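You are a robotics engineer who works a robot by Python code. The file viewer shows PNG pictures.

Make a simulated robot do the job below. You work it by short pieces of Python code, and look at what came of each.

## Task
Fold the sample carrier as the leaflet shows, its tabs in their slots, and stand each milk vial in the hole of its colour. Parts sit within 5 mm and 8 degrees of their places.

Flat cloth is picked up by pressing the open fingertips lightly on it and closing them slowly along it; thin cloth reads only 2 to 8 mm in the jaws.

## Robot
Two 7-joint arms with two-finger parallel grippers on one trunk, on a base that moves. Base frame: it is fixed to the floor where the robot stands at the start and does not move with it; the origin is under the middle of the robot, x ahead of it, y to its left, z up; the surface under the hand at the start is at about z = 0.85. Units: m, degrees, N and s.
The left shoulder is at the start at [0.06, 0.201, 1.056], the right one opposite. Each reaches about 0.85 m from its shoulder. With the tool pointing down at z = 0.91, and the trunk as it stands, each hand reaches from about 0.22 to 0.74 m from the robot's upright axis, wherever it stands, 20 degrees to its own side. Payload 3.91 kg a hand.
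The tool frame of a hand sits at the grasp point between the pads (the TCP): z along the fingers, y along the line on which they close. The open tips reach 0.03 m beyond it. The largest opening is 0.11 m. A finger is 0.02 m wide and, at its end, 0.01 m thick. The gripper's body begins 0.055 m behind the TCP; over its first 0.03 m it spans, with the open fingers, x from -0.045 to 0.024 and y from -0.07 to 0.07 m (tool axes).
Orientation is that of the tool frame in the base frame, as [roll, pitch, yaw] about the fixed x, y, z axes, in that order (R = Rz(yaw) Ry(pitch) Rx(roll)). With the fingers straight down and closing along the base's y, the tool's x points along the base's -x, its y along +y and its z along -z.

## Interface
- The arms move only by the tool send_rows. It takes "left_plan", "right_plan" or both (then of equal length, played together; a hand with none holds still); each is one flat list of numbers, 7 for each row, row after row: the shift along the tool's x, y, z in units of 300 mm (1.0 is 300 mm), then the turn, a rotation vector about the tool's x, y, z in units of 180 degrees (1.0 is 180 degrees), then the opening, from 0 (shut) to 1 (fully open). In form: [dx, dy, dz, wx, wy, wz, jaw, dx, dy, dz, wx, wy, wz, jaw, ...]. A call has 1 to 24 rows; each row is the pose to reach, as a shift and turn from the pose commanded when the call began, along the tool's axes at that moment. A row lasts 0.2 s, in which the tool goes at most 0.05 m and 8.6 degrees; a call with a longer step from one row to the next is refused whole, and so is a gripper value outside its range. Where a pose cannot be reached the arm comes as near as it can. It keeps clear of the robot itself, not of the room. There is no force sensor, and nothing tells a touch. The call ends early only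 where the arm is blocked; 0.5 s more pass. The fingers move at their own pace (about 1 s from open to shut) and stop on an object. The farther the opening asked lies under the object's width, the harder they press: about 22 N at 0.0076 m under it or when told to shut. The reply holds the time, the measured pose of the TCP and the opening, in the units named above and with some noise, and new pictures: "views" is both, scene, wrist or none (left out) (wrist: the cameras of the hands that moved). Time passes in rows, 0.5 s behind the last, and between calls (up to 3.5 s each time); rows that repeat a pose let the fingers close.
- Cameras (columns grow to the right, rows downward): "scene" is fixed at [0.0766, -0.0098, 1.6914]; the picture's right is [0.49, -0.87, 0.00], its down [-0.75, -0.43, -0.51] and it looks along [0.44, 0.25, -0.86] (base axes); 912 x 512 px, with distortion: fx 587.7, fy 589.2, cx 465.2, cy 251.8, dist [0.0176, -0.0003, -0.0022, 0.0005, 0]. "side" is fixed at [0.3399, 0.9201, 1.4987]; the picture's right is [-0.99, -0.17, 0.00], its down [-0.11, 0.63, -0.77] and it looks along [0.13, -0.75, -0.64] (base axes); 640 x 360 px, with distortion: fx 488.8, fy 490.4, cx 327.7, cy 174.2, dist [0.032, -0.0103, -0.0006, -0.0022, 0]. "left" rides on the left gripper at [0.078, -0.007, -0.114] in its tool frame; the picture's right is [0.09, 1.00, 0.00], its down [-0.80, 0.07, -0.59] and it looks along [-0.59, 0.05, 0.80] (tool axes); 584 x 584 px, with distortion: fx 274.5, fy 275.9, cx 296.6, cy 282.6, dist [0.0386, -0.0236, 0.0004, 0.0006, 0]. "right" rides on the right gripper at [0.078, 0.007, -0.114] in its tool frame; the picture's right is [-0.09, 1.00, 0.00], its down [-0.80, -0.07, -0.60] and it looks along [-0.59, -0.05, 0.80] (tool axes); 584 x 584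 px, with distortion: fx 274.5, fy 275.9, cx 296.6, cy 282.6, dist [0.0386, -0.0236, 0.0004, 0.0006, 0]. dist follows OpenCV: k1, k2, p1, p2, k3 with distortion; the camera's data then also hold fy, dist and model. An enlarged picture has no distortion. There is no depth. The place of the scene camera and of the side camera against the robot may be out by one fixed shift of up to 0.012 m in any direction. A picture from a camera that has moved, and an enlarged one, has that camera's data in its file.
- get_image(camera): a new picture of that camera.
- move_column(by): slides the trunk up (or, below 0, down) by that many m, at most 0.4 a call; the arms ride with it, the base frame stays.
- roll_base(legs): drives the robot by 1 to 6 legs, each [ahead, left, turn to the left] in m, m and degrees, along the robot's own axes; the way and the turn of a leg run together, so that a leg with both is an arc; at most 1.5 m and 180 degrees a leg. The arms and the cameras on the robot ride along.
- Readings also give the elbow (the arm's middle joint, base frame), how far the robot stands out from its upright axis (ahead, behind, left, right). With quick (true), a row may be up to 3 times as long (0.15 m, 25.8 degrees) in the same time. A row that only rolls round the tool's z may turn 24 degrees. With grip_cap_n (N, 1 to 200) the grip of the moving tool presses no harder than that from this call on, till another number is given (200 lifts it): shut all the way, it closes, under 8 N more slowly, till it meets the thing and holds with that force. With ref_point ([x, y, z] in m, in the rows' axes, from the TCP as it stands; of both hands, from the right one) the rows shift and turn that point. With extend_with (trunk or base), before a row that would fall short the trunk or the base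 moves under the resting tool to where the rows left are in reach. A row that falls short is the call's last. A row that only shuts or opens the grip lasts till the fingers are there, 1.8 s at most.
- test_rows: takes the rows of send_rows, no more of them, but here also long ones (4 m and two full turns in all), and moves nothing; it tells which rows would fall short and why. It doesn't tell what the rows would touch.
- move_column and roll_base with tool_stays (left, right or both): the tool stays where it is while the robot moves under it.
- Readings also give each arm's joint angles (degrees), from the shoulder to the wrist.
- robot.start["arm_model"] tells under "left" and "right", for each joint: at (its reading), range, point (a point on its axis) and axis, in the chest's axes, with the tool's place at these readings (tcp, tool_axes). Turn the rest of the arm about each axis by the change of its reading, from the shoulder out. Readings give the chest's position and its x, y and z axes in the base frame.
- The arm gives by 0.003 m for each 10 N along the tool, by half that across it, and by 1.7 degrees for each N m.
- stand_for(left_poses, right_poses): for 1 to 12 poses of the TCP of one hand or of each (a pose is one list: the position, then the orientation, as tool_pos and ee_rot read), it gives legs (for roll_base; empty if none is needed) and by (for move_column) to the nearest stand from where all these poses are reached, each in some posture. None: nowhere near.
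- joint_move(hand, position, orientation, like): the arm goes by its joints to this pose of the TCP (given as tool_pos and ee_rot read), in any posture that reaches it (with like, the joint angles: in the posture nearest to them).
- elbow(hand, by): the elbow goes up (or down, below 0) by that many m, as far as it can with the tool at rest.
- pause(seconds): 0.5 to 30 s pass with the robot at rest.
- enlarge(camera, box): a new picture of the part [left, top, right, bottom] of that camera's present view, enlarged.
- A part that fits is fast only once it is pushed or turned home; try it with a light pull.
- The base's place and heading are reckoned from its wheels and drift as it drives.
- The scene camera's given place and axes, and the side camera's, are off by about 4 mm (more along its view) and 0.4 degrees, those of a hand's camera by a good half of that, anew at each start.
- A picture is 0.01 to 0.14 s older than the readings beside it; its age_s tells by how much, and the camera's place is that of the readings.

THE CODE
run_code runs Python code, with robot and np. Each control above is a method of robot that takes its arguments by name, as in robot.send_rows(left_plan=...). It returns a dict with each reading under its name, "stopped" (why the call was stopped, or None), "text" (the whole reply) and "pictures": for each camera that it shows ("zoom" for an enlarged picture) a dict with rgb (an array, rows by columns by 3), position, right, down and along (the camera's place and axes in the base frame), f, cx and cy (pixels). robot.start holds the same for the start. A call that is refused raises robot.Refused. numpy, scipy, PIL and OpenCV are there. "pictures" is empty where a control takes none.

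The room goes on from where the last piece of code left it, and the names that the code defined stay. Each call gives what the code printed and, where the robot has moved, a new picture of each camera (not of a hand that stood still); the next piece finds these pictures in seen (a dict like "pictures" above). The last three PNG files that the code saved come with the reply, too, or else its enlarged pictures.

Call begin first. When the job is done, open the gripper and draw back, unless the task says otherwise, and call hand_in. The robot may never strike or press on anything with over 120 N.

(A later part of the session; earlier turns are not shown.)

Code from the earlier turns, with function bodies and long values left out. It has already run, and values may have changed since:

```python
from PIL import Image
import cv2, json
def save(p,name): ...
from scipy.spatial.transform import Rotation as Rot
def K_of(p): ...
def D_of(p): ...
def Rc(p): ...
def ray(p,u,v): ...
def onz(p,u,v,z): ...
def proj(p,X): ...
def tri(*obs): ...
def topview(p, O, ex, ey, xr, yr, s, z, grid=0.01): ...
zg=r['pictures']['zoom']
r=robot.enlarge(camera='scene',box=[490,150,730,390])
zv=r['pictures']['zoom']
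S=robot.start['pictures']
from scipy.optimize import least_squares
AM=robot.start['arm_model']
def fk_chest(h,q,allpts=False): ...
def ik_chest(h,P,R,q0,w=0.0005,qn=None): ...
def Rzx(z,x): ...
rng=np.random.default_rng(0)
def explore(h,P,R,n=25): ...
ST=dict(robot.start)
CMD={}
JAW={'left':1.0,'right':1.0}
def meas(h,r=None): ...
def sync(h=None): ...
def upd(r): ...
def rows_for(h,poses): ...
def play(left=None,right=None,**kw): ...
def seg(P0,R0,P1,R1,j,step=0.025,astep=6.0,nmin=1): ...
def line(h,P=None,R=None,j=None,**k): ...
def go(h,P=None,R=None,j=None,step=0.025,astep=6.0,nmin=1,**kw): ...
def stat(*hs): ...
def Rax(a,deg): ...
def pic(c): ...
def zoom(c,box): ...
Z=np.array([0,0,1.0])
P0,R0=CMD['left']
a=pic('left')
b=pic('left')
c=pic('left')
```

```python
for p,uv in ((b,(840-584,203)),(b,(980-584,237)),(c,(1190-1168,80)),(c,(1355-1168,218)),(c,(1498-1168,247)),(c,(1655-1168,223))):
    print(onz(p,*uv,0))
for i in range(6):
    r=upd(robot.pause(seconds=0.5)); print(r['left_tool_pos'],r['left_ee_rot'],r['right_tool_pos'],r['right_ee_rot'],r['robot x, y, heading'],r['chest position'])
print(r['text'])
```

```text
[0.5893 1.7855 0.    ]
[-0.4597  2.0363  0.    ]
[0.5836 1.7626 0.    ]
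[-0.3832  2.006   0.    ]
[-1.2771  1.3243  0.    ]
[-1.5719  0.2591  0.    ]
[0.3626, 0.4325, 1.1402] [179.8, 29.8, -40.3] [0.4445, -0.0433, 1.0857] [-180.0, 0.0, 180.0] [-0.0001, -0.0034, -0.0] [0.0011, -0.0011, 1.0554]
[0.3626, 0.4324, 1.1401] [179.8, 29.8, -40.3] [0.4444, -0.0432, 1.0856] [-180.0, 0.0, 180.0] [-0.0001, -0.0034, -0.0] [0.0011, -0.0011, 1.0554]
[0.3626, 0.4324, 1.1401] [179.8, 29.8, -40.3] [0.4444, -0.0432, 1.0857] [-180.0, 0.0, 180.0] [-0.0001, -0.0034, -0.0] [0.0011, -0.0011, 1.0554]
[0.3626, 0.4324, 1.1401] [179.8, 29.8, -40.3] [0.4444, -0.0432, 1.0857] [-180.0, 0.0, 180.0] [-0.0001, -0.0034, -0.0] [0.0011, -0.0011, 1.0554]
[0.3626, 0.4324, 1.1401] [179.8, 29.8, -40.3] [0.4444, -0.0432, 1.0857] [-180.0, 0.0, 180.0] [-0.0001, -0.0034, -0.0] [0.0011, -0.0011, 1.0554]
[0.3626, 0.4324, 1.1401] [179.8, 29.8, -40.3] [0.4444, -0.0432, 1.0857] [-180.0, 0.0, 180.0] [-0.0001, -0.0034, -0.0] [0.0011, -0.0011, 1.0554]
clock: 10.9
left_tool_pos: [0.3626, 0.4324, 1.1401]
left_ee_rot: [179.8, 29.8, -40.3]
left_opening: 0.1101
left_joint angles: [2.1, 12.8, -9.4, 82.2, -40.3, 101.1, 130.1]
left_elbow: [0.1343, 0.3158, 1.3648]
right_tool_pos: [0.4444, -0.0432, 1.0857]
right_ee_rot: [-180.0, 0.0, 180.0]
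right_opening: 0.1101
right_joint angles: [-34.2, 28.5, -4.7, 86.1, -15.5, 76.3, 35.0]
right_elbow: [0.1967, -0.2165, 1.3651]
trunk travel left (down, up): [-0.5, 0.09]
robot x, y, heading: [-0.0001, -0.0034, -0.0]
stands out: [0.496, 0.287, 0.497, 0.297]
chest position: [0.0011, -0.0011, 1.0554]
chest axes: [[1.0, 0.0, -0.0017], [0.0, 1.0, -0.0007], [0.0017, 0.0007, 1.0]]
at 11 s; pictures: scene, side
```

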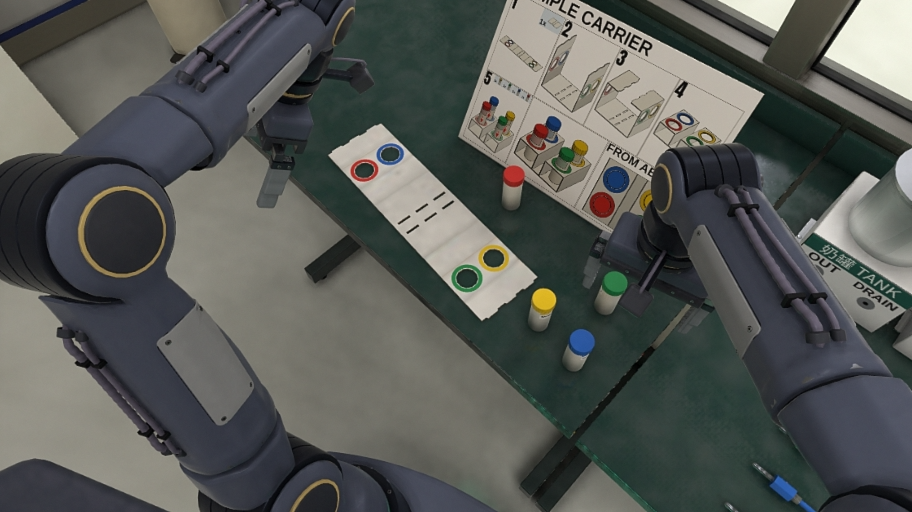

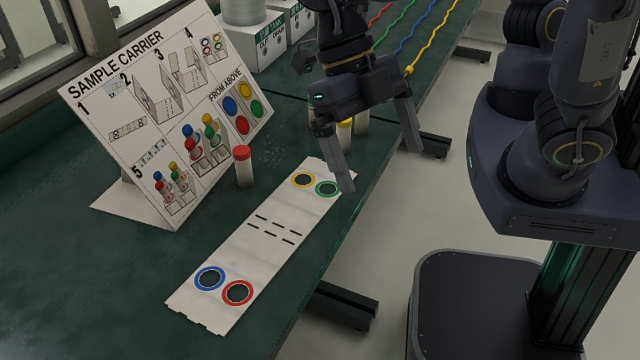

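```python
def margin(h,q):
    lo,hi=np.array(AM[h]['range']).T; return min((q-lo).min(),(hi-q).min())
def Rpin(phi,ev=np.array([1.0,0,0])):
    # tool z along ev; camera (tool x) direction: phi deg CCW (seen from robot) from right
    eu=np.cross(ev,Z); return Rzx(ev,np.cos(np.radians(phi))*eu+np.sin(np.radians(phi))*Z)
for D in (0.5,0.55,0.6):
  for y0 in (0.0,0.05,0.1):
    for ch in (1.055,1.0):
        res=[]
        q=np.array([-25,88,-36,116,19,-99,-119.])
        for (dx,dy,z,phi) in [(0,-.07,.925,90),(0,-.07,.874,90),(-.06,-.07,.874,90),(0,-.06,.874,115),(0,-.092,.851,0),(0,.07,.874,90),(-.06,.07,.874,90),(0,.06,.874,-115)]:
            qq=q.copy(); qq[6]=-119+(90-phi)
            qs,e,a=ik_chest('left',np.array([D-.035+dx,y0+dy,z-ch]),Rpin(phi),qq,qn=qq); res.append(int(margin('left',qs)) if e<.002 else -1)
        q=np.array(AM['right']['at']); rr=[]
        for (dy,z) in [(.11,1.04),(.03,.92),(-.11,1.04)]:
            qs,e,a=ik_chest('right',np.array([D+.02,y0+dy,z-ch]),Rzx([0,0,-1],[0,-1,0]),q,qn=q); rr.append((int(margin('right',qs)) if e<.002 else -1,int(qs[3])))
        print(D,y0,ch,res,rr)
```

```text
0.5 0.0 1.055 [0, 0, 0, 8, 2, 12, 12, 25] [(29, 50), (50, 73), (39, 77)]
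0.5 0.0 1.0 [0, 0, 0, 5, 1, 11, 12, 22] [(20, 41), (43, 70), (30, 70)]
0.5 0.05 1.055 [0, 0, 0, 14, 0, 19, 8, 20] [(24, 36), (47, 65), (38, 74)]
0.5 0.05 1.0 [0, 0, 0, 12, 0, 17, 8, 17] [(13, 23), (41, 62), (29, 67)]
0.5 0.1 1.055 [3, 5, 7, 15, 0, 15, 3, 15] [(8, 10), (44, 56), (36, 69)]
0.5 0.1 1.0 [0, 3, 4, 18, 0, 15, 6, 15] [(-1, 2), (37, 52), (28, 62)]
0.55 0.0 1.055 [0, 0, 0, 6, 11, 11, 12, 23] [(21, 29), (44, 58), (34, 63)]
0.55 0.0 1.0 [0, 0, 0, 3, 11, 10, 11, 26] [(7, 9), (38, 55), (25, 55)]
0.55 0.05 1.055 [0, 0, 0, 13, 9, 19, 17, 19] [(-1, 2), (41, 50), (33, 59)]
0.55 0.05 1.0 [0, 0, 0, 10, 10, 19, 15, 21] [(-1, 2), (34, 46), (24, 51)]
0.55 0.1 1.055 [3, 4, 5, 19, 9, 23, 13, 15] [(-1, 2), (36, 38), (31, 54)]
0.55 0.1 1.0 [1, 3, 3, 17, 10, 23, 13, 18] [(-1, 2), (29, 33), (22, 45)]
0.6 0.0 1.055 [0, 0, 0, 5, 20, 10, 11, 20] [(-1, 2), (36, 39), (27, 45)]
0.6 0.0 1.0 [0, 0, 0, 2, 21, 10, 10, 21] [(-1, 2), (29, 34), (18, 35)]
0.6 0.05 1.055 [0, 0, 0, 11, 19, 17, 19, 17] [(-1, 2), (24, 26), (25, 40)]
0.6 0.05 1.0 [0, 0, 0, 9, 20, 19, 19, 19] [(-1, 2), (17, 19), (15, 29)]
0.6 0.1 1.055 [3, 3, 4, 18, 18, 24, 22, 15] [(-1, 2), (-1, 2), (22, 32)]
0.6 0.1 1.0 [3, 3, 3, 16, 20, 26, 21, 17] [(-1, 2), (-1, 2), (11, 17)]
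at 11 s; pictures: none, as the robot has not moved
```

```python
def ik_best(h,P,R,q0):
    m=AM[h]; lo,hi=np.array(m['range']).T
    def f(q):
        p,r=fk_chest(h,q); mg=np.minimum(q-lo,hi-q)
        return np.concatenate([(p-P)*100,Rot.from_matrix(r@R.T).as_rotvec()*20,0.05*np.exp(-mg/12),0.002*np.radians(q-q0)])
    s=least_squares(f,np.clip(q0,lo+1,hi-1),bounds=(lo,hi),max_nfev=60)
    return s.x,np.linalg.norm(s.fun[:3])/100
for hd in (0,15,30):
  for (X,Y) in ((.55,0.05),(.55,-.05),(.6,-.05),(.55,-.15),(.6,-.15)):
    ch=1.055
    ev_=Rax(Z,-hd)@[1,0,0]; eu_=np.cross(ev_,Z); E=np.array([X,Y,0])
    res=[];q=np.array([-25,88,-36,116,19,-99,-119.])
    for (dv,u,z,phi) in [(0,.07,.925,90),(0,.07,.874,90),(-.06,.07,.874,90),(0,.06,.874,115),(0,.092,.851,0),(0,-.07,.874,90),(-.06,-.07,.874,90),(0,-.06,.874,-115)]:
        qq=q.copy(); qq[6]=-119+(90-phi)
        qs,e=ik_best('left',E+ev_*(dv-.035)+eu_*u+Z*(z-ch),Rpin(phi,ev_),qq); res.append(int(margin('left',qs)) if e<.002 else -1)
        if len(res)==2: q2=qs
    q=np.array(AM['right']['at']); rr=[]
    for (u,z) in [(-.11,1.04),(-.03,.92),(.11,1.04)]:
        qs,e=ik_best('right',E+ev_*.02+eu_*u+Z*(z-ch),Rzx([0,0,-1],eu_),q); rr.append((int(margin('right',qs)) if e<.002 else -1,int(qs[3])))
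    print(hd,X,Y,res,rr,q2.round(0))
```

```text
0 0.55 0.05 [20, 16, 16, 17, 24, 24, 22, 27] [(-1, 2), (42, 50), (30, 59)] [ -77.  101.  -46.  108.   59.  -55. -155.]
0 0.55 -0.05 [0, 0, 0, 11, 28, 19, 20, 32] [(27, 42), (47, 65), (29, 65)] [ -94.  116.  -60.   94.   90.  -28. -172.]
0 0.6 -0.05 [0, 0, 0, 11, 27, 18, 20, 29] [(6, 8), (39, 47), (26, 47)] [ -86.  118.  -66.   86.   88.  -26. -172.]
0 0.55 -0.15 [-1, -1, -1, 0, 20, 7, 6, 32] [(31, 57), (42, 72), (34, 64)] [ -95.  118.  -64.   84.   90.  -23. -172.]
0 0.6 -0.15 [-1, -1, -1, -1, 18, 7, 7, 30] [(22, 37), (40, 56), (29, 47)] [ -86.  118.  -69.   77.   87.  -22. -172.]
15 0.55 0.05 [27, 22, 21, 23, 14, 20, 11, 20] [(-1, 2), (42, 48), (34, 68)] [ -66.   95.  -42.  117.   35.  -78. -147.]
15 0.55 -0.05 [21, 17, 19, 18, 25, 23, 22, 29] [(22, 31), (46, 63), (33, 73)] [ -81.  100.  -44.  105.   49.  -58. -153.]
15 0.6 -0.05 [21, 17, 18, 16, 30, 23, 23, 27] [(-1, 2), (37, 45), (33, 58)] [ -74.  101.  -48.   98.   44.  -56. -154.]
15 0.55 -0.15 [11, 6, 7, 12, 26, 19, 20, 33] [(27, 48), (49, 71), (38, 73)] [ -92.  110.  -53.   88.   70.  -37. -165.]
15 0.6 -0.15 [10, 6, 9, 13, 25, 18, 20, 31] [(18, 21), (43, 54), (34, 58)] [ -83.  111.  -57.   81.   66.  -36. -165.]
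30 0.55 0.05 [21, 18, 9, 14, 27, 11, 0, 11] [(-1, 2), (42, 48), (38, 75)] [ -57.   96.  -47.  121.   16.  -97. -141.]
30 0.55 -0.05 [27, 22, 21, 26, 24, 23, 12, 23] [(17, 19), (44, 62), (40, 81)] [ -70.   96.  -42.  112.   25.  -80. -147.]
30 0.6 -0.05 [25, 22, 22, 27, 33, 26, 19, 26] [(-1, 2), (37, 44), (38, 67)] [ -64.   96.  -45.  104.   20.  -76. -147.]
30 0.55 -0.15 [20, 18, 19, 21, 29, 23, 23, 31] [(22, 39), (51, 69), (41, 80)] [ -81.  100.  -43.   99.   36.  -61. -152.]
30 0.6 -0.15 [20, 17, 19, 14, 29, 23, 23, 29] [(-1, 2), (44, 52), (38, 67)] [ -73.  100.  -46.   91.   31.  -59. -152.]
at 11 s; pictures: none, as the robot has not moved
```

```python
go('left',[0.40,0.28,1.12],Rzx([0,0,-1],[-1,0,0]))
go('right',[0.40,-0.16,1.12],Rzx([0,0,-1],[-1,0,0]))
stat()
r=upd(robot.roll_base(legs=[[-0.11,0,0],[0,0.51,0],[0,0,-15.25]])); print(r['text']); sync()
print({k:v for k,v in r['pictures']['scene'].items() if k!='rgb'})
```

```text
left [0.3975 0.277  1.1233] [180.0, 0.2, 179.9] open 0.1101 err mm [-2.5 -3.   3.3] deg [-0.  -0.2 -0.1] q [-0.4, 5.0, 3.8, 95.3, -20.7, 81.5, 7.6]
right [ 0.3979 -0.1598  1.121 ] [-180.0, 0.0, 180.0] open 0.1101 err mm [-2.1  0.2  1. ] deg [-0.  0. -0.] q [-27.9, 10.8, -7.6, 96.3, -17.6, 80.7, 24.4]
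clock: 23.1
left_tool_pos: [0.3482, 0.6911, 1.1216]
left_ee_rot: [179.8, 0.3, 164.4]
left_opening: 0.1101
left_joint angles: [-0.4, 5.0, 3.8, 95.3, -20.7, 81.5, 7.6]
left_elbow: [0.0594, 0.8113, 1.3704]
right_tool_pos: [0.2307, 0.2708, 1.1209]
right_ee_rot: [-180.0, -0.1, 164.5]
right_opening: 0.1101
right_joint angles: [-27.9, 10.8, -7.6, 96.3, -17.6, 80.7, 24.4]
right_elbow: [-0.0733, 0.2226, 1.3794]
trunk travel left (down, up): [-0.5, 0.09]
robot x, y, heading: [-0.1116, 0.5333, -15.6]
stands out: [0.448, 0.287, 0.382, 0.357]
chest position: [-0.1098, 0.5317, 1.0554]
chest axes: [[0.9637, -0.267, -0.0013], [0.267, 0.9637, -0.0004], [0.0014, 0.0, 1.0]]
{'position': array([ 0.0766, -0.0098,  1.6914]), 'right': array([ 0.4942, -0.8694,  0.    ]), 'down': array([-0.7503, -0.4265, -0.5052]), 'along': array([ 0.4392,  0.2496, -0.863 ]), 'f': 587.7, 'cx': 465.2, 'cy': 251.8, 'fy': 589.2, 'dist': array([ 0.0176, -0.0003, -0.0022,  0.0005,  0.    ]), 'model': 'radial', 'age_s': 0.041}
at 23 s; pictures: scene, right, left, side
```

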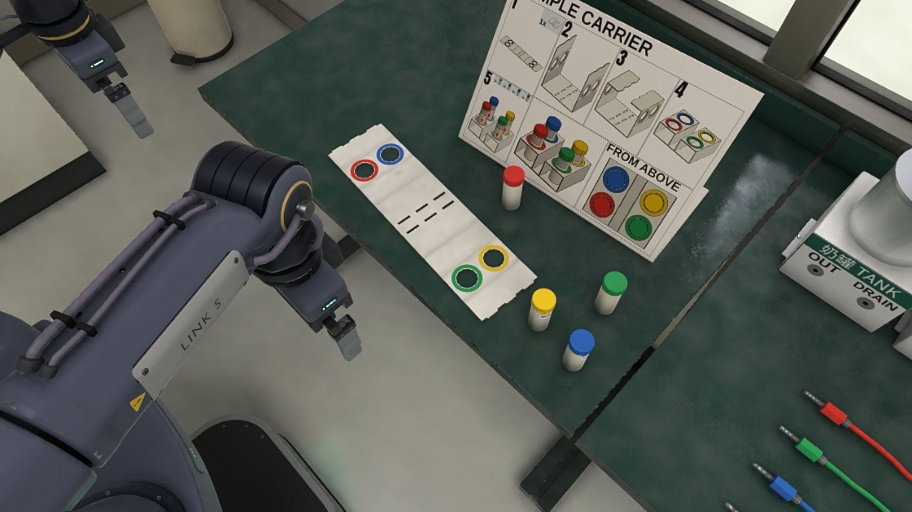

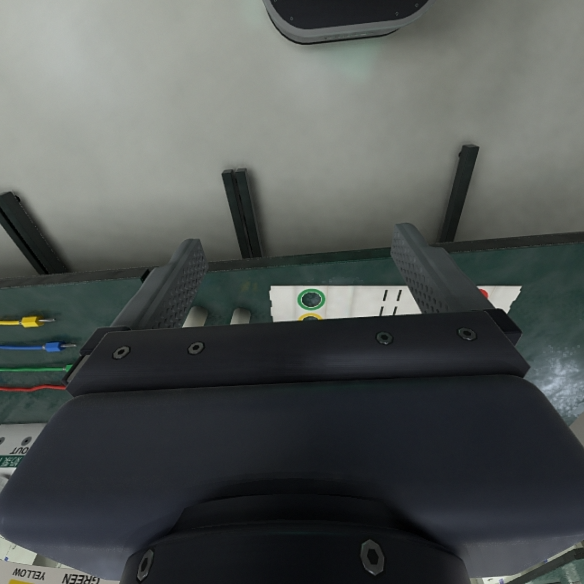

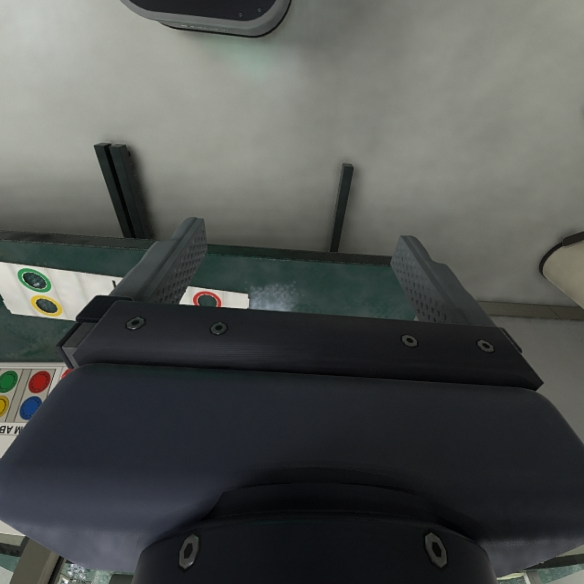

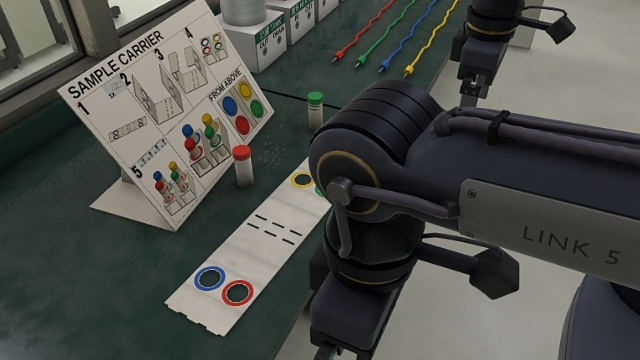

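```python
ev=Rax(Z,-15.25)@np.array([1.0,0,0]); eu=np.cross(ev,Z); E0=np.array([0.4254,0.3612,0.85])
def T(u,v,z): return E0+eu*u+ev*v+Z*z     # table frame, metres
def Tinv(P): d=np.array(P)-E0; return np.array([d@eu,d@ev,d[2]])
def Rdown(yaw=0,fwd=0,side=0):
    # tool down, camera toward robot; yaw about z; fwd: fingers lean away from robot; side: fingers lean to +u
    return Rax(ev,-side)@Rax(eu,fwd)@Rax(Z,yaw)@Rzx(-Z,-ev)
print(Rdown(0,20,0)[:,2]@ev, Rdown(0,0,20)[:,2]@eu)
OBS=[]
def shot(h):
    upd(robot.pause(seconds=0.5)); p=pic(h); P,R=meas(h); d=dict(h=h,p=p,P=P,R=R,cmd=CMD[h]); return d
for (u,v,z,yaw,fw,sd) in [(0.08,0.05,0.22,0,10,0),(0.05,0.08,0.15,0,5,-10),(0.10,0.08,0.17,40,10,-15),(0.02,0.07,0.17,-35,10,0),(0.10,0.0,0.15,0,25,0)]:
    go('right',T(u,v,z),Rdown(yaw,fw,sd)); OBS.append(shot('right')); stat('right')
go('right',T(0.25,-0.12,0.25),Rdown())
Image.fromarray(np.hstack([o['p']['rgb'][:340] for o in OBS[:3]]).astype(np.uint8)).save('z1.png')
Image.fromarray(np.hstack([o['p']['rgb'][:340] for o in OBS[3:]]).astype(np.uint8)).save('z2.png')
```

```text
0.3420201433256687 0.3420201433256687
right [0.4516 0.2722 1.0705] [-179.9, 10.0, 164.9] open 0.1101 err mm [-1.   1.3  0.5] deg [-0.1  0.   0.1] q [-21.9, 44.4, -7.5, 59.1, -17.4, 73.2, 19.1]
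right [0.4894 0.2932 1.0014] [169.9, 5.2, 164.0] open 0.1101 err mm [-0.   1.3  1.4] deg [-0.  -0.3  0.1] q [-15.1, 55.3, -2.5, 50.9, -9.3, 71.3, 15.8]
right [0.4766 0.2439 1.0227] [174.3, 17.2, -157.4] open 0.1101 err mm [0.3 0.2 2.7] deg [0.3 0.1 0.1] q [-5.0, 47.9, 7.2, 58.1, -12.9, 65.8, -26.8]
right [0.4883 0.3221 1.0209] [174.0, 8.3, 129.3] open 0.1101 err mm [ 0.6 -1.4  0.9] deg [ 0.  -0.2 -0. ] q [-27.7, 55.1, -15.2, 53.1, -10.2, 69.7, 55.5]
right [0.4017 0.2627 0.9998] [-180.0, 24.8, 165.0] open 0.1101 err mm [ 2.6 -2.  -0.2] deg [0.1 0.2 0.2] q [-27.2, 33.5, -15.7, 94.5, -27.4, 35.9, 30.6]
at 39 s; pictures: scene, right, side, z1.png, z2.png
```

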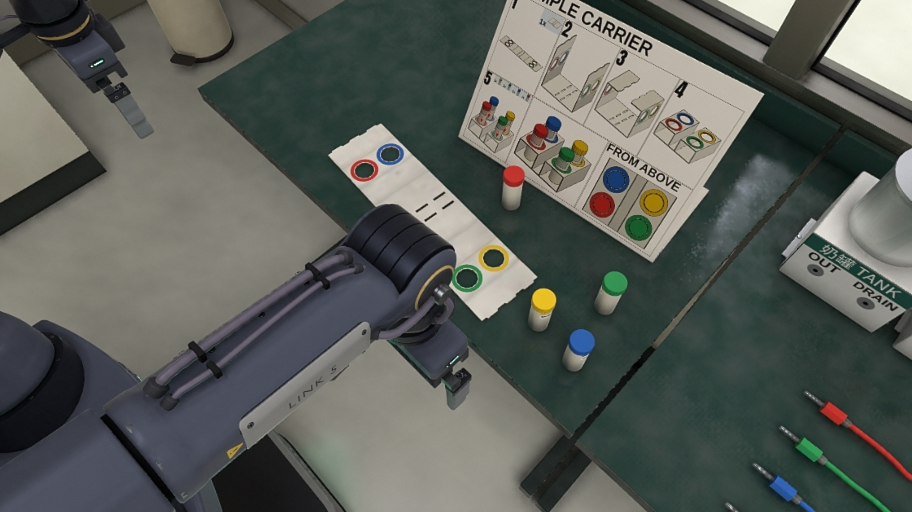

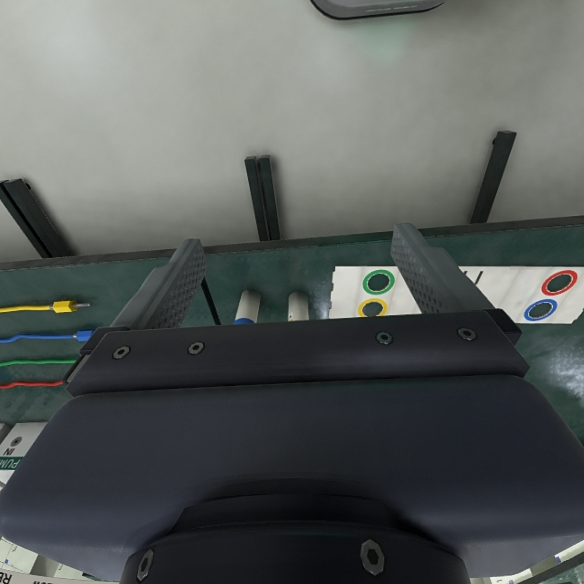

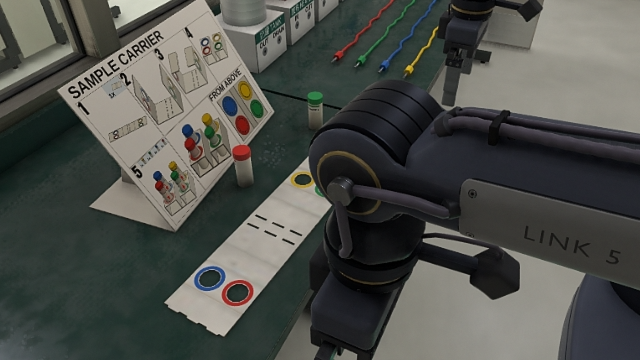

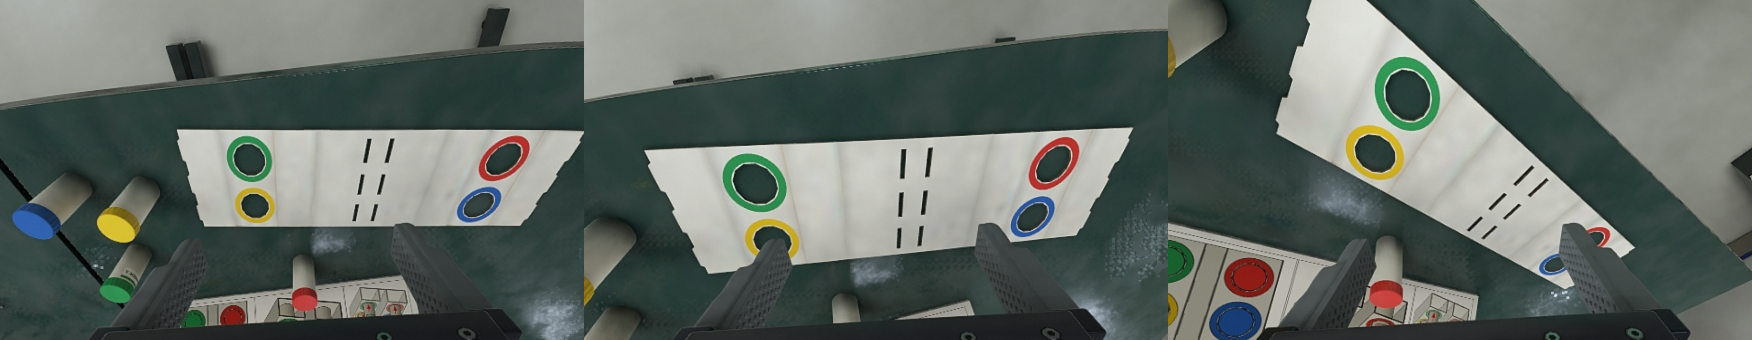

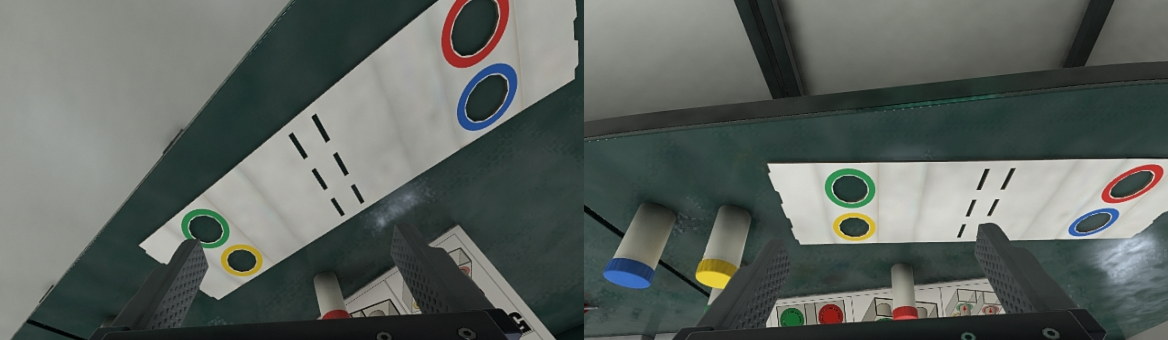

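```python
for (u,v,z,yaw,fw,sd) in [(-0.08,0.05,0.22,0,10,0),(-0.05,0.08,0.15,0,5,10),(-0.10,0.09,0.17,-40,10,15),(-0.02,0.07,0.17,35,10,0),(-0.08,0.0,0.15,0,25,0)]:
    go('left',T(u,v,z),Rdown(yaw,fw,sd)); OBS.append(shot('left')); stat('left')
go('left',T(-0.10,-0.16,0.22),Rdown())
go('right',T(0.16,-0.18,0.22),Rdown())
Image.fromarray(np.hstack([o['p']['rgb'][:340] for o in OBS[5:8]]).astype(np.uint8)).save('z1.png')
Image.fromarray(np.hstack([o['p']['rgb'][:340] for o in OBS[8:]]).astype(np.uint8)).save('z2.png')
for o in OBS:
    p=o['p']; print(o['h'],(o['R'].T@(p['position']-o['P'])), (o['R'].T@p['along']),o['R'].T@p['right'])
```

```text
left [0.4931 0.4258 1.0715] [179.8, 9.9, 164.7] open 0.1101 err mm [-1.6  0.6  1.5] deg [ 0.2  0.  -0. ] q [-19.0, 47.5, 6.7, 55.9, -28.2, 76.9, 28.4]
left [0.5135 0.3888 1.0023] [-169.9, 4.8, 165.6] open 0.1101 err mm [-2.2  0.4  2.3] deg [-0.   0.1 -0. ] q [-13.4, 58.5, 10.6, 47.7, -21.0, 73.7, 24.4]
left [0.5373 0.4358 1.0196] [-174.5, 17.1, 127.2] open 0.1101 err mm [-1.2  1.8 -0.4] deg [-0.   0.1  0.3] q [-3.9, 52.6, 19.2, 54.0, -24.4, 68.0, -17.4]
left [0.4985 0.3619 1.022 ] [-174.3, 8.2, -159.9] open 0.1101 err mm [ 0.3 -0.2  2. ] deg [ 0.1  0.  -0.1] q [-25.0, 58.5, -0.2, 47.6, -23.1, 74.1, 64.7]
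left [0.4445 0.4379 1.    ] [179.9, 25.0, 164.7] open 0.1101 err mm [-1.9 -0.5  0. ] deg [ 0.1 -0.  -0. ] q [-24.9, 37.3, -1.9, 91.5, -40.9, 41.8, 48.1]
right [ 0.0785  0.0051 -0.1133] [-0.5915 -0.0508  0.8047] [-0.0878  0.9961 -0.0017]
right [ 0.0781  0.0059 -0.1138] [-0.5906 -0.0541  0.8051] [-0.0891  0.9961  0.0016]
right [ 0.0796  0.0061 -0.1135] [-0.5905 -0.0537  0.8051] [-0.0881  0.9962  0.002 ]
right [ 0.0772  0.0067 -0.1123] [-0.5898 -0.0544  0.8057] [-0.0874  0.9962  0.0033]
right [ 0.078   0.006  -0.1141] [-0.5923 -0.0536  0.8039] [-0.0877  0.9961  0.0017]
left [ 0.0771 -0.0056 -0.1121] [-0.5919  0.0523  0.8043] [0.0884 0.9961 0.0004]
left [ 0.0764 -0.0046 -0.1137] [-0.5931  0.0524  0.8035] [ 0.0875  0.9962 -0.0005]
left [ 0.0754 -0.0061 -0.1128] [-0.5891  0.0518  0.8064] [ 0.087   0.9962 -0.0005]
left [ 0.0777 -0.0063 -0.1133] [-0.5916  0.0545  0.8044] [ 0.0905  0.9959 -0.0009]
left [ 0.078  -0.0065 -0.1118] [-0.5921  0.0513  0.8043] [0.0886 0.9961 0.0016]
at 57 s; pictures: scene, right, left, side, z1.png, z2.png
```

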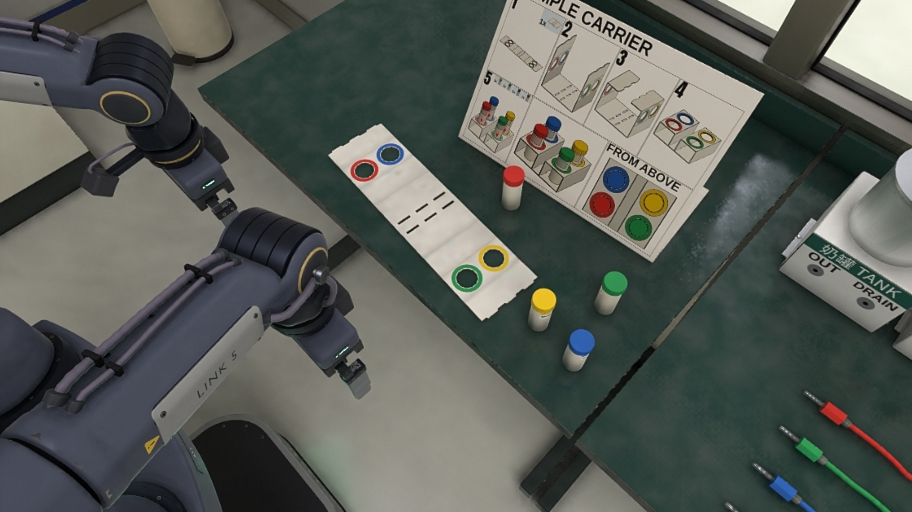

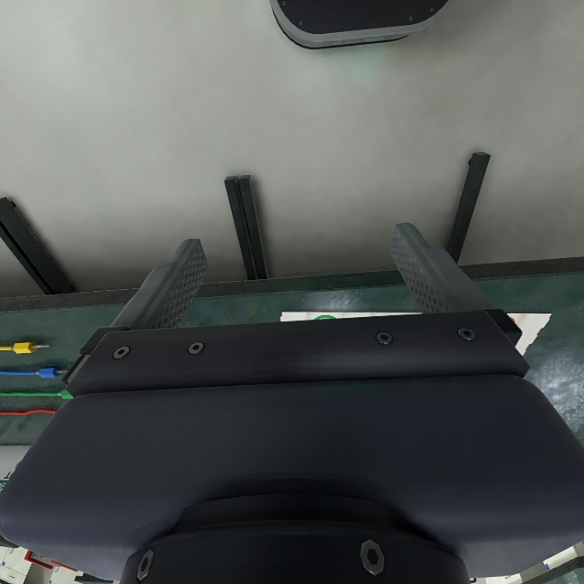

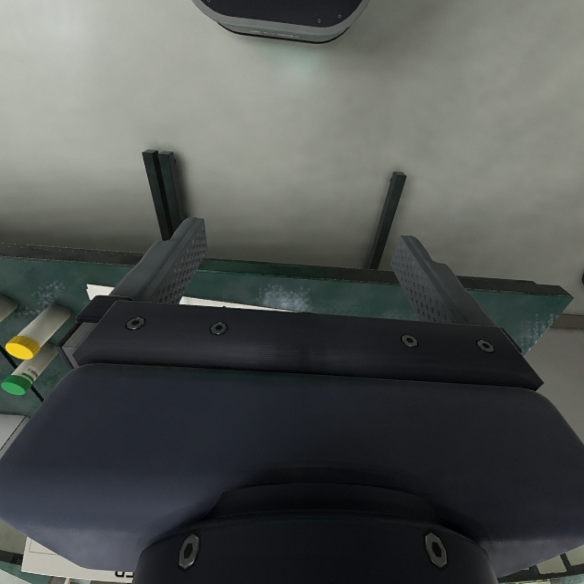

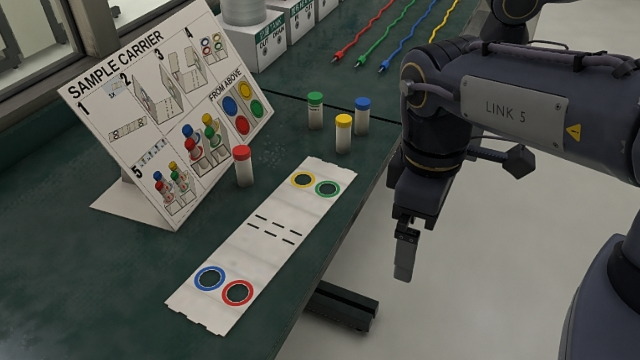

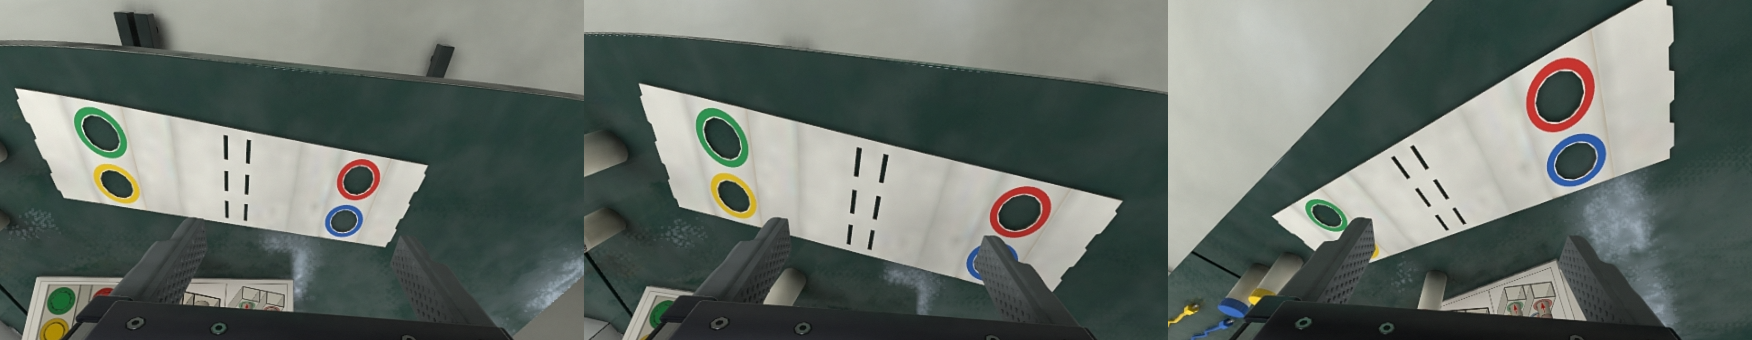

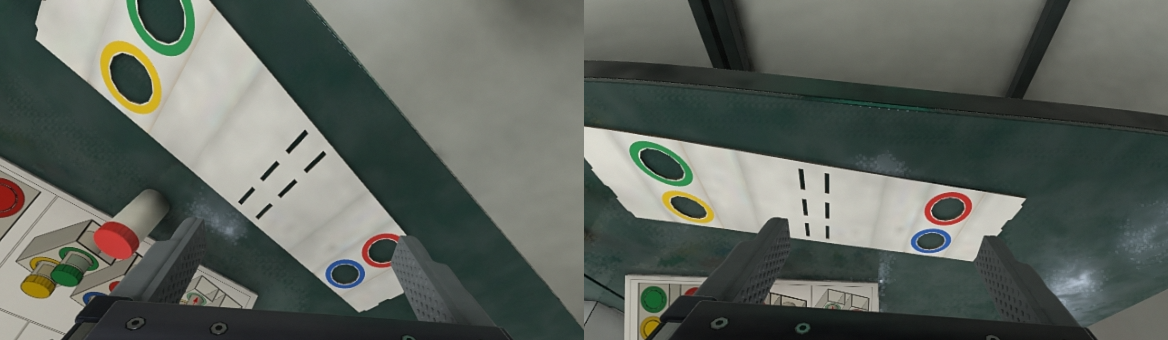

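```python
for o in OBS:
    p=o['p']; Pc,Rc_=o['cmd']; print(o['h'],(Rc_.T@(p['position']-Pc)), (Rc_.T@p['along']),Rc_.T@p['right'])
from scipy import ndimage as ndi
FE={'red':(-.143,-.029),'blue':(-.143,.029),'green':(.143,-.029),'yellow':(.143,.029)}
for i,su in enumerate((-.0123,.0123)):
    for k,sv in enumerate((-.0388,0,.0388)): FE['s%d%d'%(i,k)]=(su,sv)
def colmask(im,name):
    hsv=cv2.cvtColor(im,cv2.COLOR_RGB2HSV).astype(int); H,S_,V=hsv[...,0],hsv[...,1],hsv[...,2]
    if name=='red': return ((H<8)|(H>170))&(S_>90)&(V>60)
    if name=='blue': return (H>100)&(H<120)&(S_>90)&(V>60)
    if name=='green': return (H>60)&(H<82)&(S_>100)&(V>75)
    if name=='yellow': return (H>18)&(H<32)&(S_>100)&(V>80)
def detect(p,C,bu,z,win=0.034):
    bv=np.cross(Z,bu); out={}; s=0.0002
    for nm in ('red','blue','green','yellow'):
        c=C+bu*FE[nm][0]+bv*FE[nm][1]
        im=topview(p,c,bu,bv,(-win,win),(-win,win),s,z,grid=0); m=colmask(im,nm)
        lab,n=ndi.label(m)
        if n==0: continue
        m=lab==(np.argmax(np.bincount(lab.ravel())[1:])+1); f=ndi.binary_fill_holes(m); A=f.sum()*s*s
        if not 0.0017<A<0.0023 or f[0].any() or f[-1].any() or f[:,0].any() or f[:,-1].any(): continue
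        cy,cx=ndi.center_of_mass(f); X=c+bu*(cx*s-win)+bv*(win-cy*s); X[2]=z; out[nm]=(proj(p,X)[0],X,np.sqrt(A/np.pi)*2)
    return out
Cb=np.array([0.5399,0.33,0.8525]); bu=np.array([-0.3526,-0.9358,0])
ims=[topview(o['p'],Cb,bu,np.cross(Z,bu),(-.24,.24),(-.075,.075),0.0008,.8525) for o in OBS]
Image.fromarray(np.hstack([np.vstack(ims[:5]),np.vstack(ims[5:])])).save('z1.png')
for o in OBS:
    o['det']=detect(o['p'],Cb,bu,.8525,win=0.04); print({k:(v[1][:2],round(v[2],4)) for k,v in o['det'].items()})
```

```text
right [ 0.0797  0.0061 -0.114 ] [-0.5916 -0.0503  0.8047] [-0.0852  0.9963 -0.0004]
right [ 0.0789  0.007  -0.1146] [-0.5943 -0.0513  0.8026] [-0.0862  0.9964 -0.0001]
right [ 0.0785  0.0059 -0.1159] [-0.5913 -0.0501  0.8048] [-0.0882  0.9961 -0.0027]
right [ 0.0758  0.0059 -0.1129] [-0.5915 -0.0516  0.8046] [-0.0878  0.9962 -0.0007]
right [ 0.075   0.0042 -0.113 ] [-0.5897 -0.0498  0.806 ] [-0.0837  0.9965  0.0002]
left [ 0.0783 -0.0058 -0.114 ] [-0.5905  0.0545  0.8052] [ 0.0876  0.9962 -0.0031]
left [ 0.0783 -0.0051 -0.1163] [-0.5913  0.0516  0.8048] [0.0875 0.9962 0.0004]
left [ 0.0775 -0.0064 -0.1131] [-0.5885  0.0552  0.8066] [ 0.0922  0.9957 -0.0009]
left [ 0.0772 -0.0068 -0.1152] [-0.5919  0.0547  0.8042] [ 0.0894  0.996  -0.002 ]
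left [ 0.0796 -0.0075 -0.1126] [-0.5921  0.052   0.8042] [0.0878 0.9962 0.0002]
{'red': (array([0.5666, 0.4817]), np.float64(0.0509)), 'blue': (array([0.6208, 0.4613]), np.float64(0.0504)), 'green': (array([0.4656, 0.2118]), np.float64(0.0496)), 'yellow': (array([0.5197, 0.1917]), np.float64(0.0507))}
{'red': (array([0.5662, 0.4815]), np.float64(0.0509)), 'blue': (array([0.6204, 0.4611]), np.float64(0.0503)), 'green': (array([0.4658, 0.2112]), np.float64(0.05))}
{'green': (array([0.4664, 0.212 ]), np.float64(0.0502)), 'yellow': (array([0.5208, 0.1918]), np.float64(0.0509))}
{'blue': (array([0.6199, 0.4596]), np.float64(0.0504)), 'yellow': (array([0.5196, 0.1912]), np.float64(0.0506))}
{'red': (array([0.5708, 0.482 ]), np.float64(0.0513)), 'blue': (array([0.6253, 0.4615]), np.float64(0.0505)), 'green': (array([0.4689, 0.2099]), np.float64(0.0499)), 'yellow': (array([0.5234, 0.1897]), np.float64(0.0509))}
{'red': (array([0.5642, 0.4855]), np.float64(0.0505)), 'blue': (array([0.6183, 0.4656]), np.float64(0.0498)), 'green': (array([0.4655, 0.2172]), np.float64(0.0493)), 'yellow': (array([0.5195, 0.1973]), np.float64(0.0505))}
{'red': (array([0.5653, 0.4859]), np.float64(0.0508)), 'green': (array([0.4661, 0.2165]), np.float64(0.0495)), 'yellow': (array([0.5203, 0.1965]), np.float64(0.0507))}
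{'red': (array([0.5678, 0.485 ]), np.float64(0.0505)), 'blue': (array([0.6218, 0.4652]), np.float64(0.05)), 'green': (array([0.4689, 0.2186]), np.float64(0.0485))}
{'blue': (array([0.6163, 0.465 ]), np.float64(0.0499)), 'yellow': (array([0.5177, 0.1961]), np.float64(0.0506))}
{'red': (array([0.5628, 0.4842]), np.float64(0.0502)), 'blue': (array([0.6166, 0.4644]), np.float64(0.0495)), 'green': (array([0.4643, 0.2177]), np.float64(0.0489)), 'yellow': (array([0.5181, 0.1979]), np.float64(0.0503))}
at 57 s; pictures: z1.png
```

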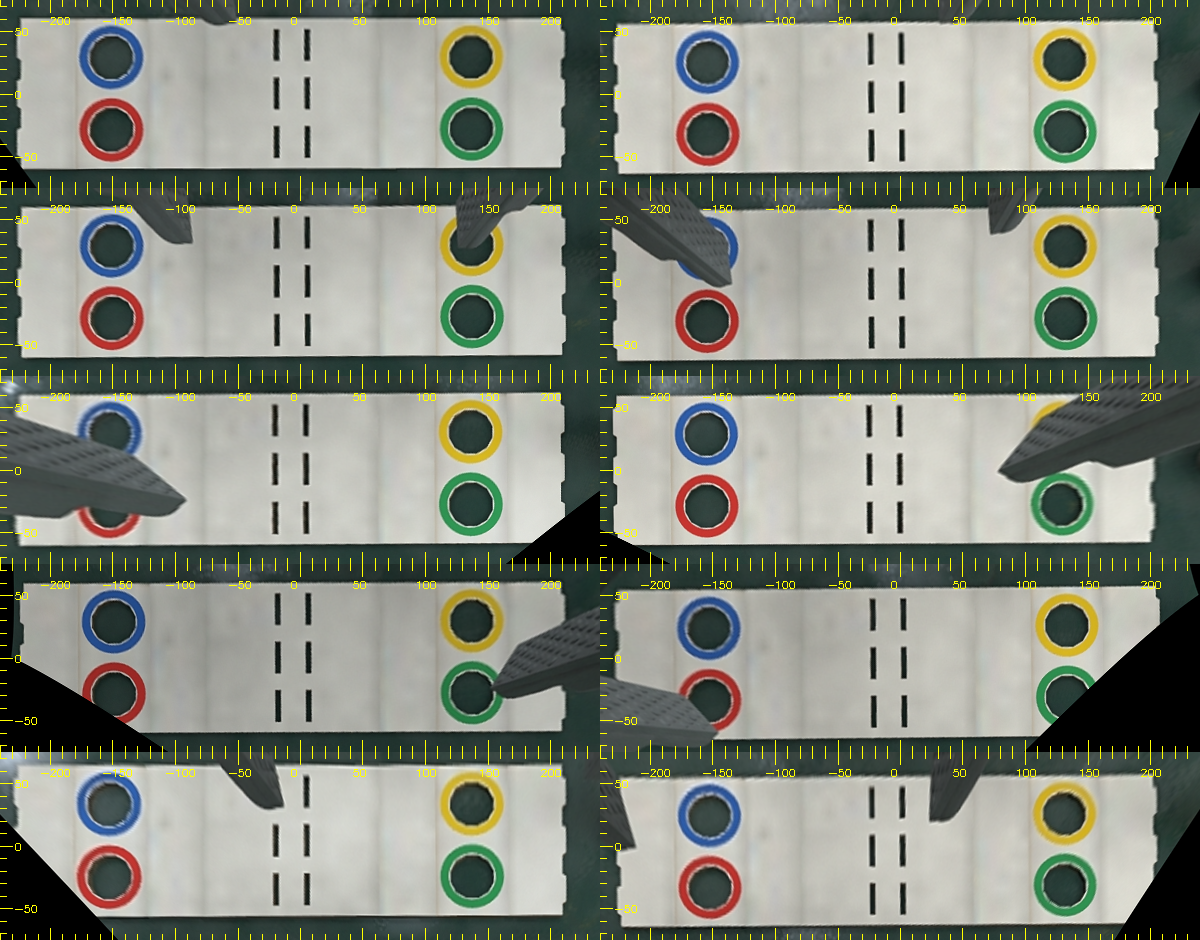

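```python
def fit2d(det):
    A=np.array([FE[k] for k in det]); B=np.array([det[k][1][:2] for k in det])
    a=A-A.mean(0); b=B-B.mean(0); th=np.arctan2((a[:,0]*b[:,1]-a[:,1]*b[:,0]).sum(),(a*b).sum())
    R=np.array([[np.cos(th),-np.sin(th)],[np.sin(th),np.cos(th)]]); return B.mean(0)-R@A.mean(0),th
def det_slots(p,C,bu,z):
    bv=np.cross(Z,bu); out={}; s=0.0002
    for nm in FE:
        if nm[0]!='s': continue
        c=C+bu*FE[nm][0]+bv*FE[nm][1]
        im=topview(p,c,bu,bv,(-.009,.009),(-.018,.018),s,z,grid=0).astype(float).mean(2)
        w=np.percentile(im,70); m=im<(w+im.min())/2; lab,n=ndi.label(m)
        if n==0: continue
        m=lab==(np.argmax(np.bincount(lab.ravel())[1:])+1)
        if m[0].any() or m[-1].any() or m[:,0].any() or m[:,-1].any() or not 6e-5<m.sum()*s*s<1.6e-4: continue
        cy,cx=ndi.center_of_mass(m); X=c+bu*(cx*s-.009)+bv*(.018-cy*s); X[2]=z; out[nm]=(proj(p,X)[0],X,m.sum()*s*s)
    return out
def det_all(p,C,bu,z):
    d=detect(p,C,bu,z,win=0.04)
    if len(d)>=2:
        c,th=fit2d(d); C=np.array([*c,z]); bu=np.array([np.cos(th),np.sin(th),0])
    d.update(det_slots(p,C,bu,z)); return d
for o in OBS: o['det']=det_all(o['p'],Cb,bu,.8525)
print([len(o['det']) for o in OBS])
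NOM={h:dict(t=np.array([0.078,s*0.007,-0.114])) for h,s in (('left',-1),('right',1))}
for h in NOM:
    Ms=[o['R'].T@Rc(o['p']).T for o in OBS if o['h']==h]; NOM[h]['R']=Rot.from_matrix(np.array(Ms)).mean().as_matrix()
    NOM[h]['t']=np.mean([o['R'].T@(o['p']['position']-o['P']) for o in OBS if o['h']==h],0)
def withpose(p,pos,Rm):
    q=dict(p); q['position']=pos; q['right'],q['down'],q['along']=Rm.T; return q
def camfrom(o,mode,x):
    h=o['h']
    if mode=='cam': pos,Rm=o['p']['position'],Rc(o['p']).T; R=Rm@NOM[h]['R'].T; P=pos-R@NOM[h]['t']
    elif mode=='read': P,R=o['P'],o['R']
    else: P,R=o['cmd']
    return withpose(o['p'],P+R@(NOM[h]['t']+x[:3]),R@Rot.from_rotvec(x[3:6]).as_matrix()@NOM[h]['R'])
def feat(nm,g):
    u,v=FE[nm]
    return (np.sign(u)*g[0],np.sign(v)*g[1]) if nm[0]!='s' else (np.sign(u)*g[2],np.sign(v)*g[3])
def ba(mode):
    def f(x):
        C=x[12:15]; b=np.array([np.cos(x[15]),np.sin(x[15]),0]); c=np.cross(Z,b); res=[]
        for o in OBS:
            p=camfrom(o,mode,x[:6] if o['h']=='left' else x[6:12])
            for nm,d in o['det'].items():
                u,v=feat(nm,x[16:20]); res+=list(proj(p,C+b*u+c*v)[0]-d[0])
        return np.concatenate([res,x[0:3]/.003*.5,x[6:9]/.003*.5,x[3:6]/.005*.5,x[9:12]/.005*.5])
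    x0=np.concatenate([np.zeros(12),[.543,.338,.8525,np.arctan2(bu[1],bu[0])],[.143,.029,.0123,.0388]])
    s=least_squares(f,x0,x_scale=1e-3); print(mode,'rms px',np.sqrt(np.mean(s.fun[:-12]**2)).round(3)); print(' L',s.x[:3]*1000,np.degrees(s.x[3:6]),'\n R',s.x[6:9]*1000,np.degrees(s.x[9:12]),'\n',s.x[12:15],np.degrees(s.x[15]),s.x[16:]); return s.x
XS={m:ba(m) for m in ('cam','read','cmd')}
```

```text
[10, 9, 8, 8, 9, 10, 9, 9, 8, 10]
cam rms px 0.515
 L [ 0.1225 -4.7627  1.0952] [ 0.1458 -0.275  -0.6367] 
 R [2.2862 0.2521 1.1962] [ 0.223  -0.3937 -0.88  ] 
 [0.5422 0.3366 0.8529] -109.51799532691565 [0.143  0.0289 0.0122 0.0389]
read rms px 0.475
 L [-1.4007 -2.9474 -3.9558] [ 0.0654 -0.0755 -0.0504] 
 R [ 2.3536  2.5596 -3.1   ] [ 0.1902 -0.3264 -0.1892] 
 [0.5427 0.3378 0.8558] -110.18876433822429 [0.1438 0.029  0.0123 0.039 ]
cmd rms px 0.6
 L [-3.1939 -5.549   1.8661] [-0.0696  0.0431 -0.0266] 
 R [-6.7994  3.1939  2.0822] [ 0.23    0.7271 -0.2417] 
 [0.543  0.3364 0.8549] -110.18759751723161 [0.1405 0.0281 0.012  0.038 ]
at 57 s; pictures: none, as the robot has not moved
```

```python
Cb=np.array([.5425,.3372,.853]); th=np.radians(-110.19); bu=np.array([np.cos(th),np.sin(th),0]); bv=np.cross(Z,bu)
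go('left',T(-0.22,-0.16,0.22),Rdown())
Rb=Rzx(-Z,-bv)
go('right',Cb+Z*0.17-bv*0.03,Rb,j=0.8)
go('right',Cb+Z*0.045,Rb,step=0.02); stat('right')
def probe(h,d,step,n,thr=0.0015):
    d=np.array(d,float); e0=None
    for i in range(n):
        go(h,CMD[h][0]+d*step); e=(meas(h)[0]-CMD[h][0])
        print(i,'cmd',Tinv(CMD[h][0])*1000,'read',(Tinv(meas(h)[0])*1000).round(1),'err',round(e@d*1000,2))
        if e0 is None: e0=e@d
        if e@d-e0<-thr: return True
    return False
probe('right',-Z,0.0015,14)
stat('right')
```

```text
right [0.5419 0.3361 0.898 ] [-179.7, -0.2, 160.0] open 0.0879 err mm [-0.6 -1.1  0. ] deg [-0.2  0.3  0.2] q [-17.6, 88.5, -6.5, 6.7, -12.7, 91.0, 22.2]
0 cmd [ -7.6461 119.2893  46.5   ] read [ -5.3 120.3  47. ] err -0.5
1 cmd [ -7.6461 119.2893  45.    ] read [ -6.4 120.   45.2] err -0.2
2 cmd [ -7.6461 119.2893  43.5   ] read [ -8.2 119.9  43.8] err -0.3
3 cmd [ -7.6461 119.2893  42.    ] read [ -7.6 120.1  44.4] err -2.4
right [0.5433 0.3369 0.8944] [-179.8, -0.2, 160.0] open 0.0879 err mm [ 0.8 -0.3  2.4] deg [-0.1  0.3  0.2] q [-17.6, 88.4, -6.5, 7.6, -12.7, 90.0, 22.3]
at 68 s; pictures: scene, right, left, side
```

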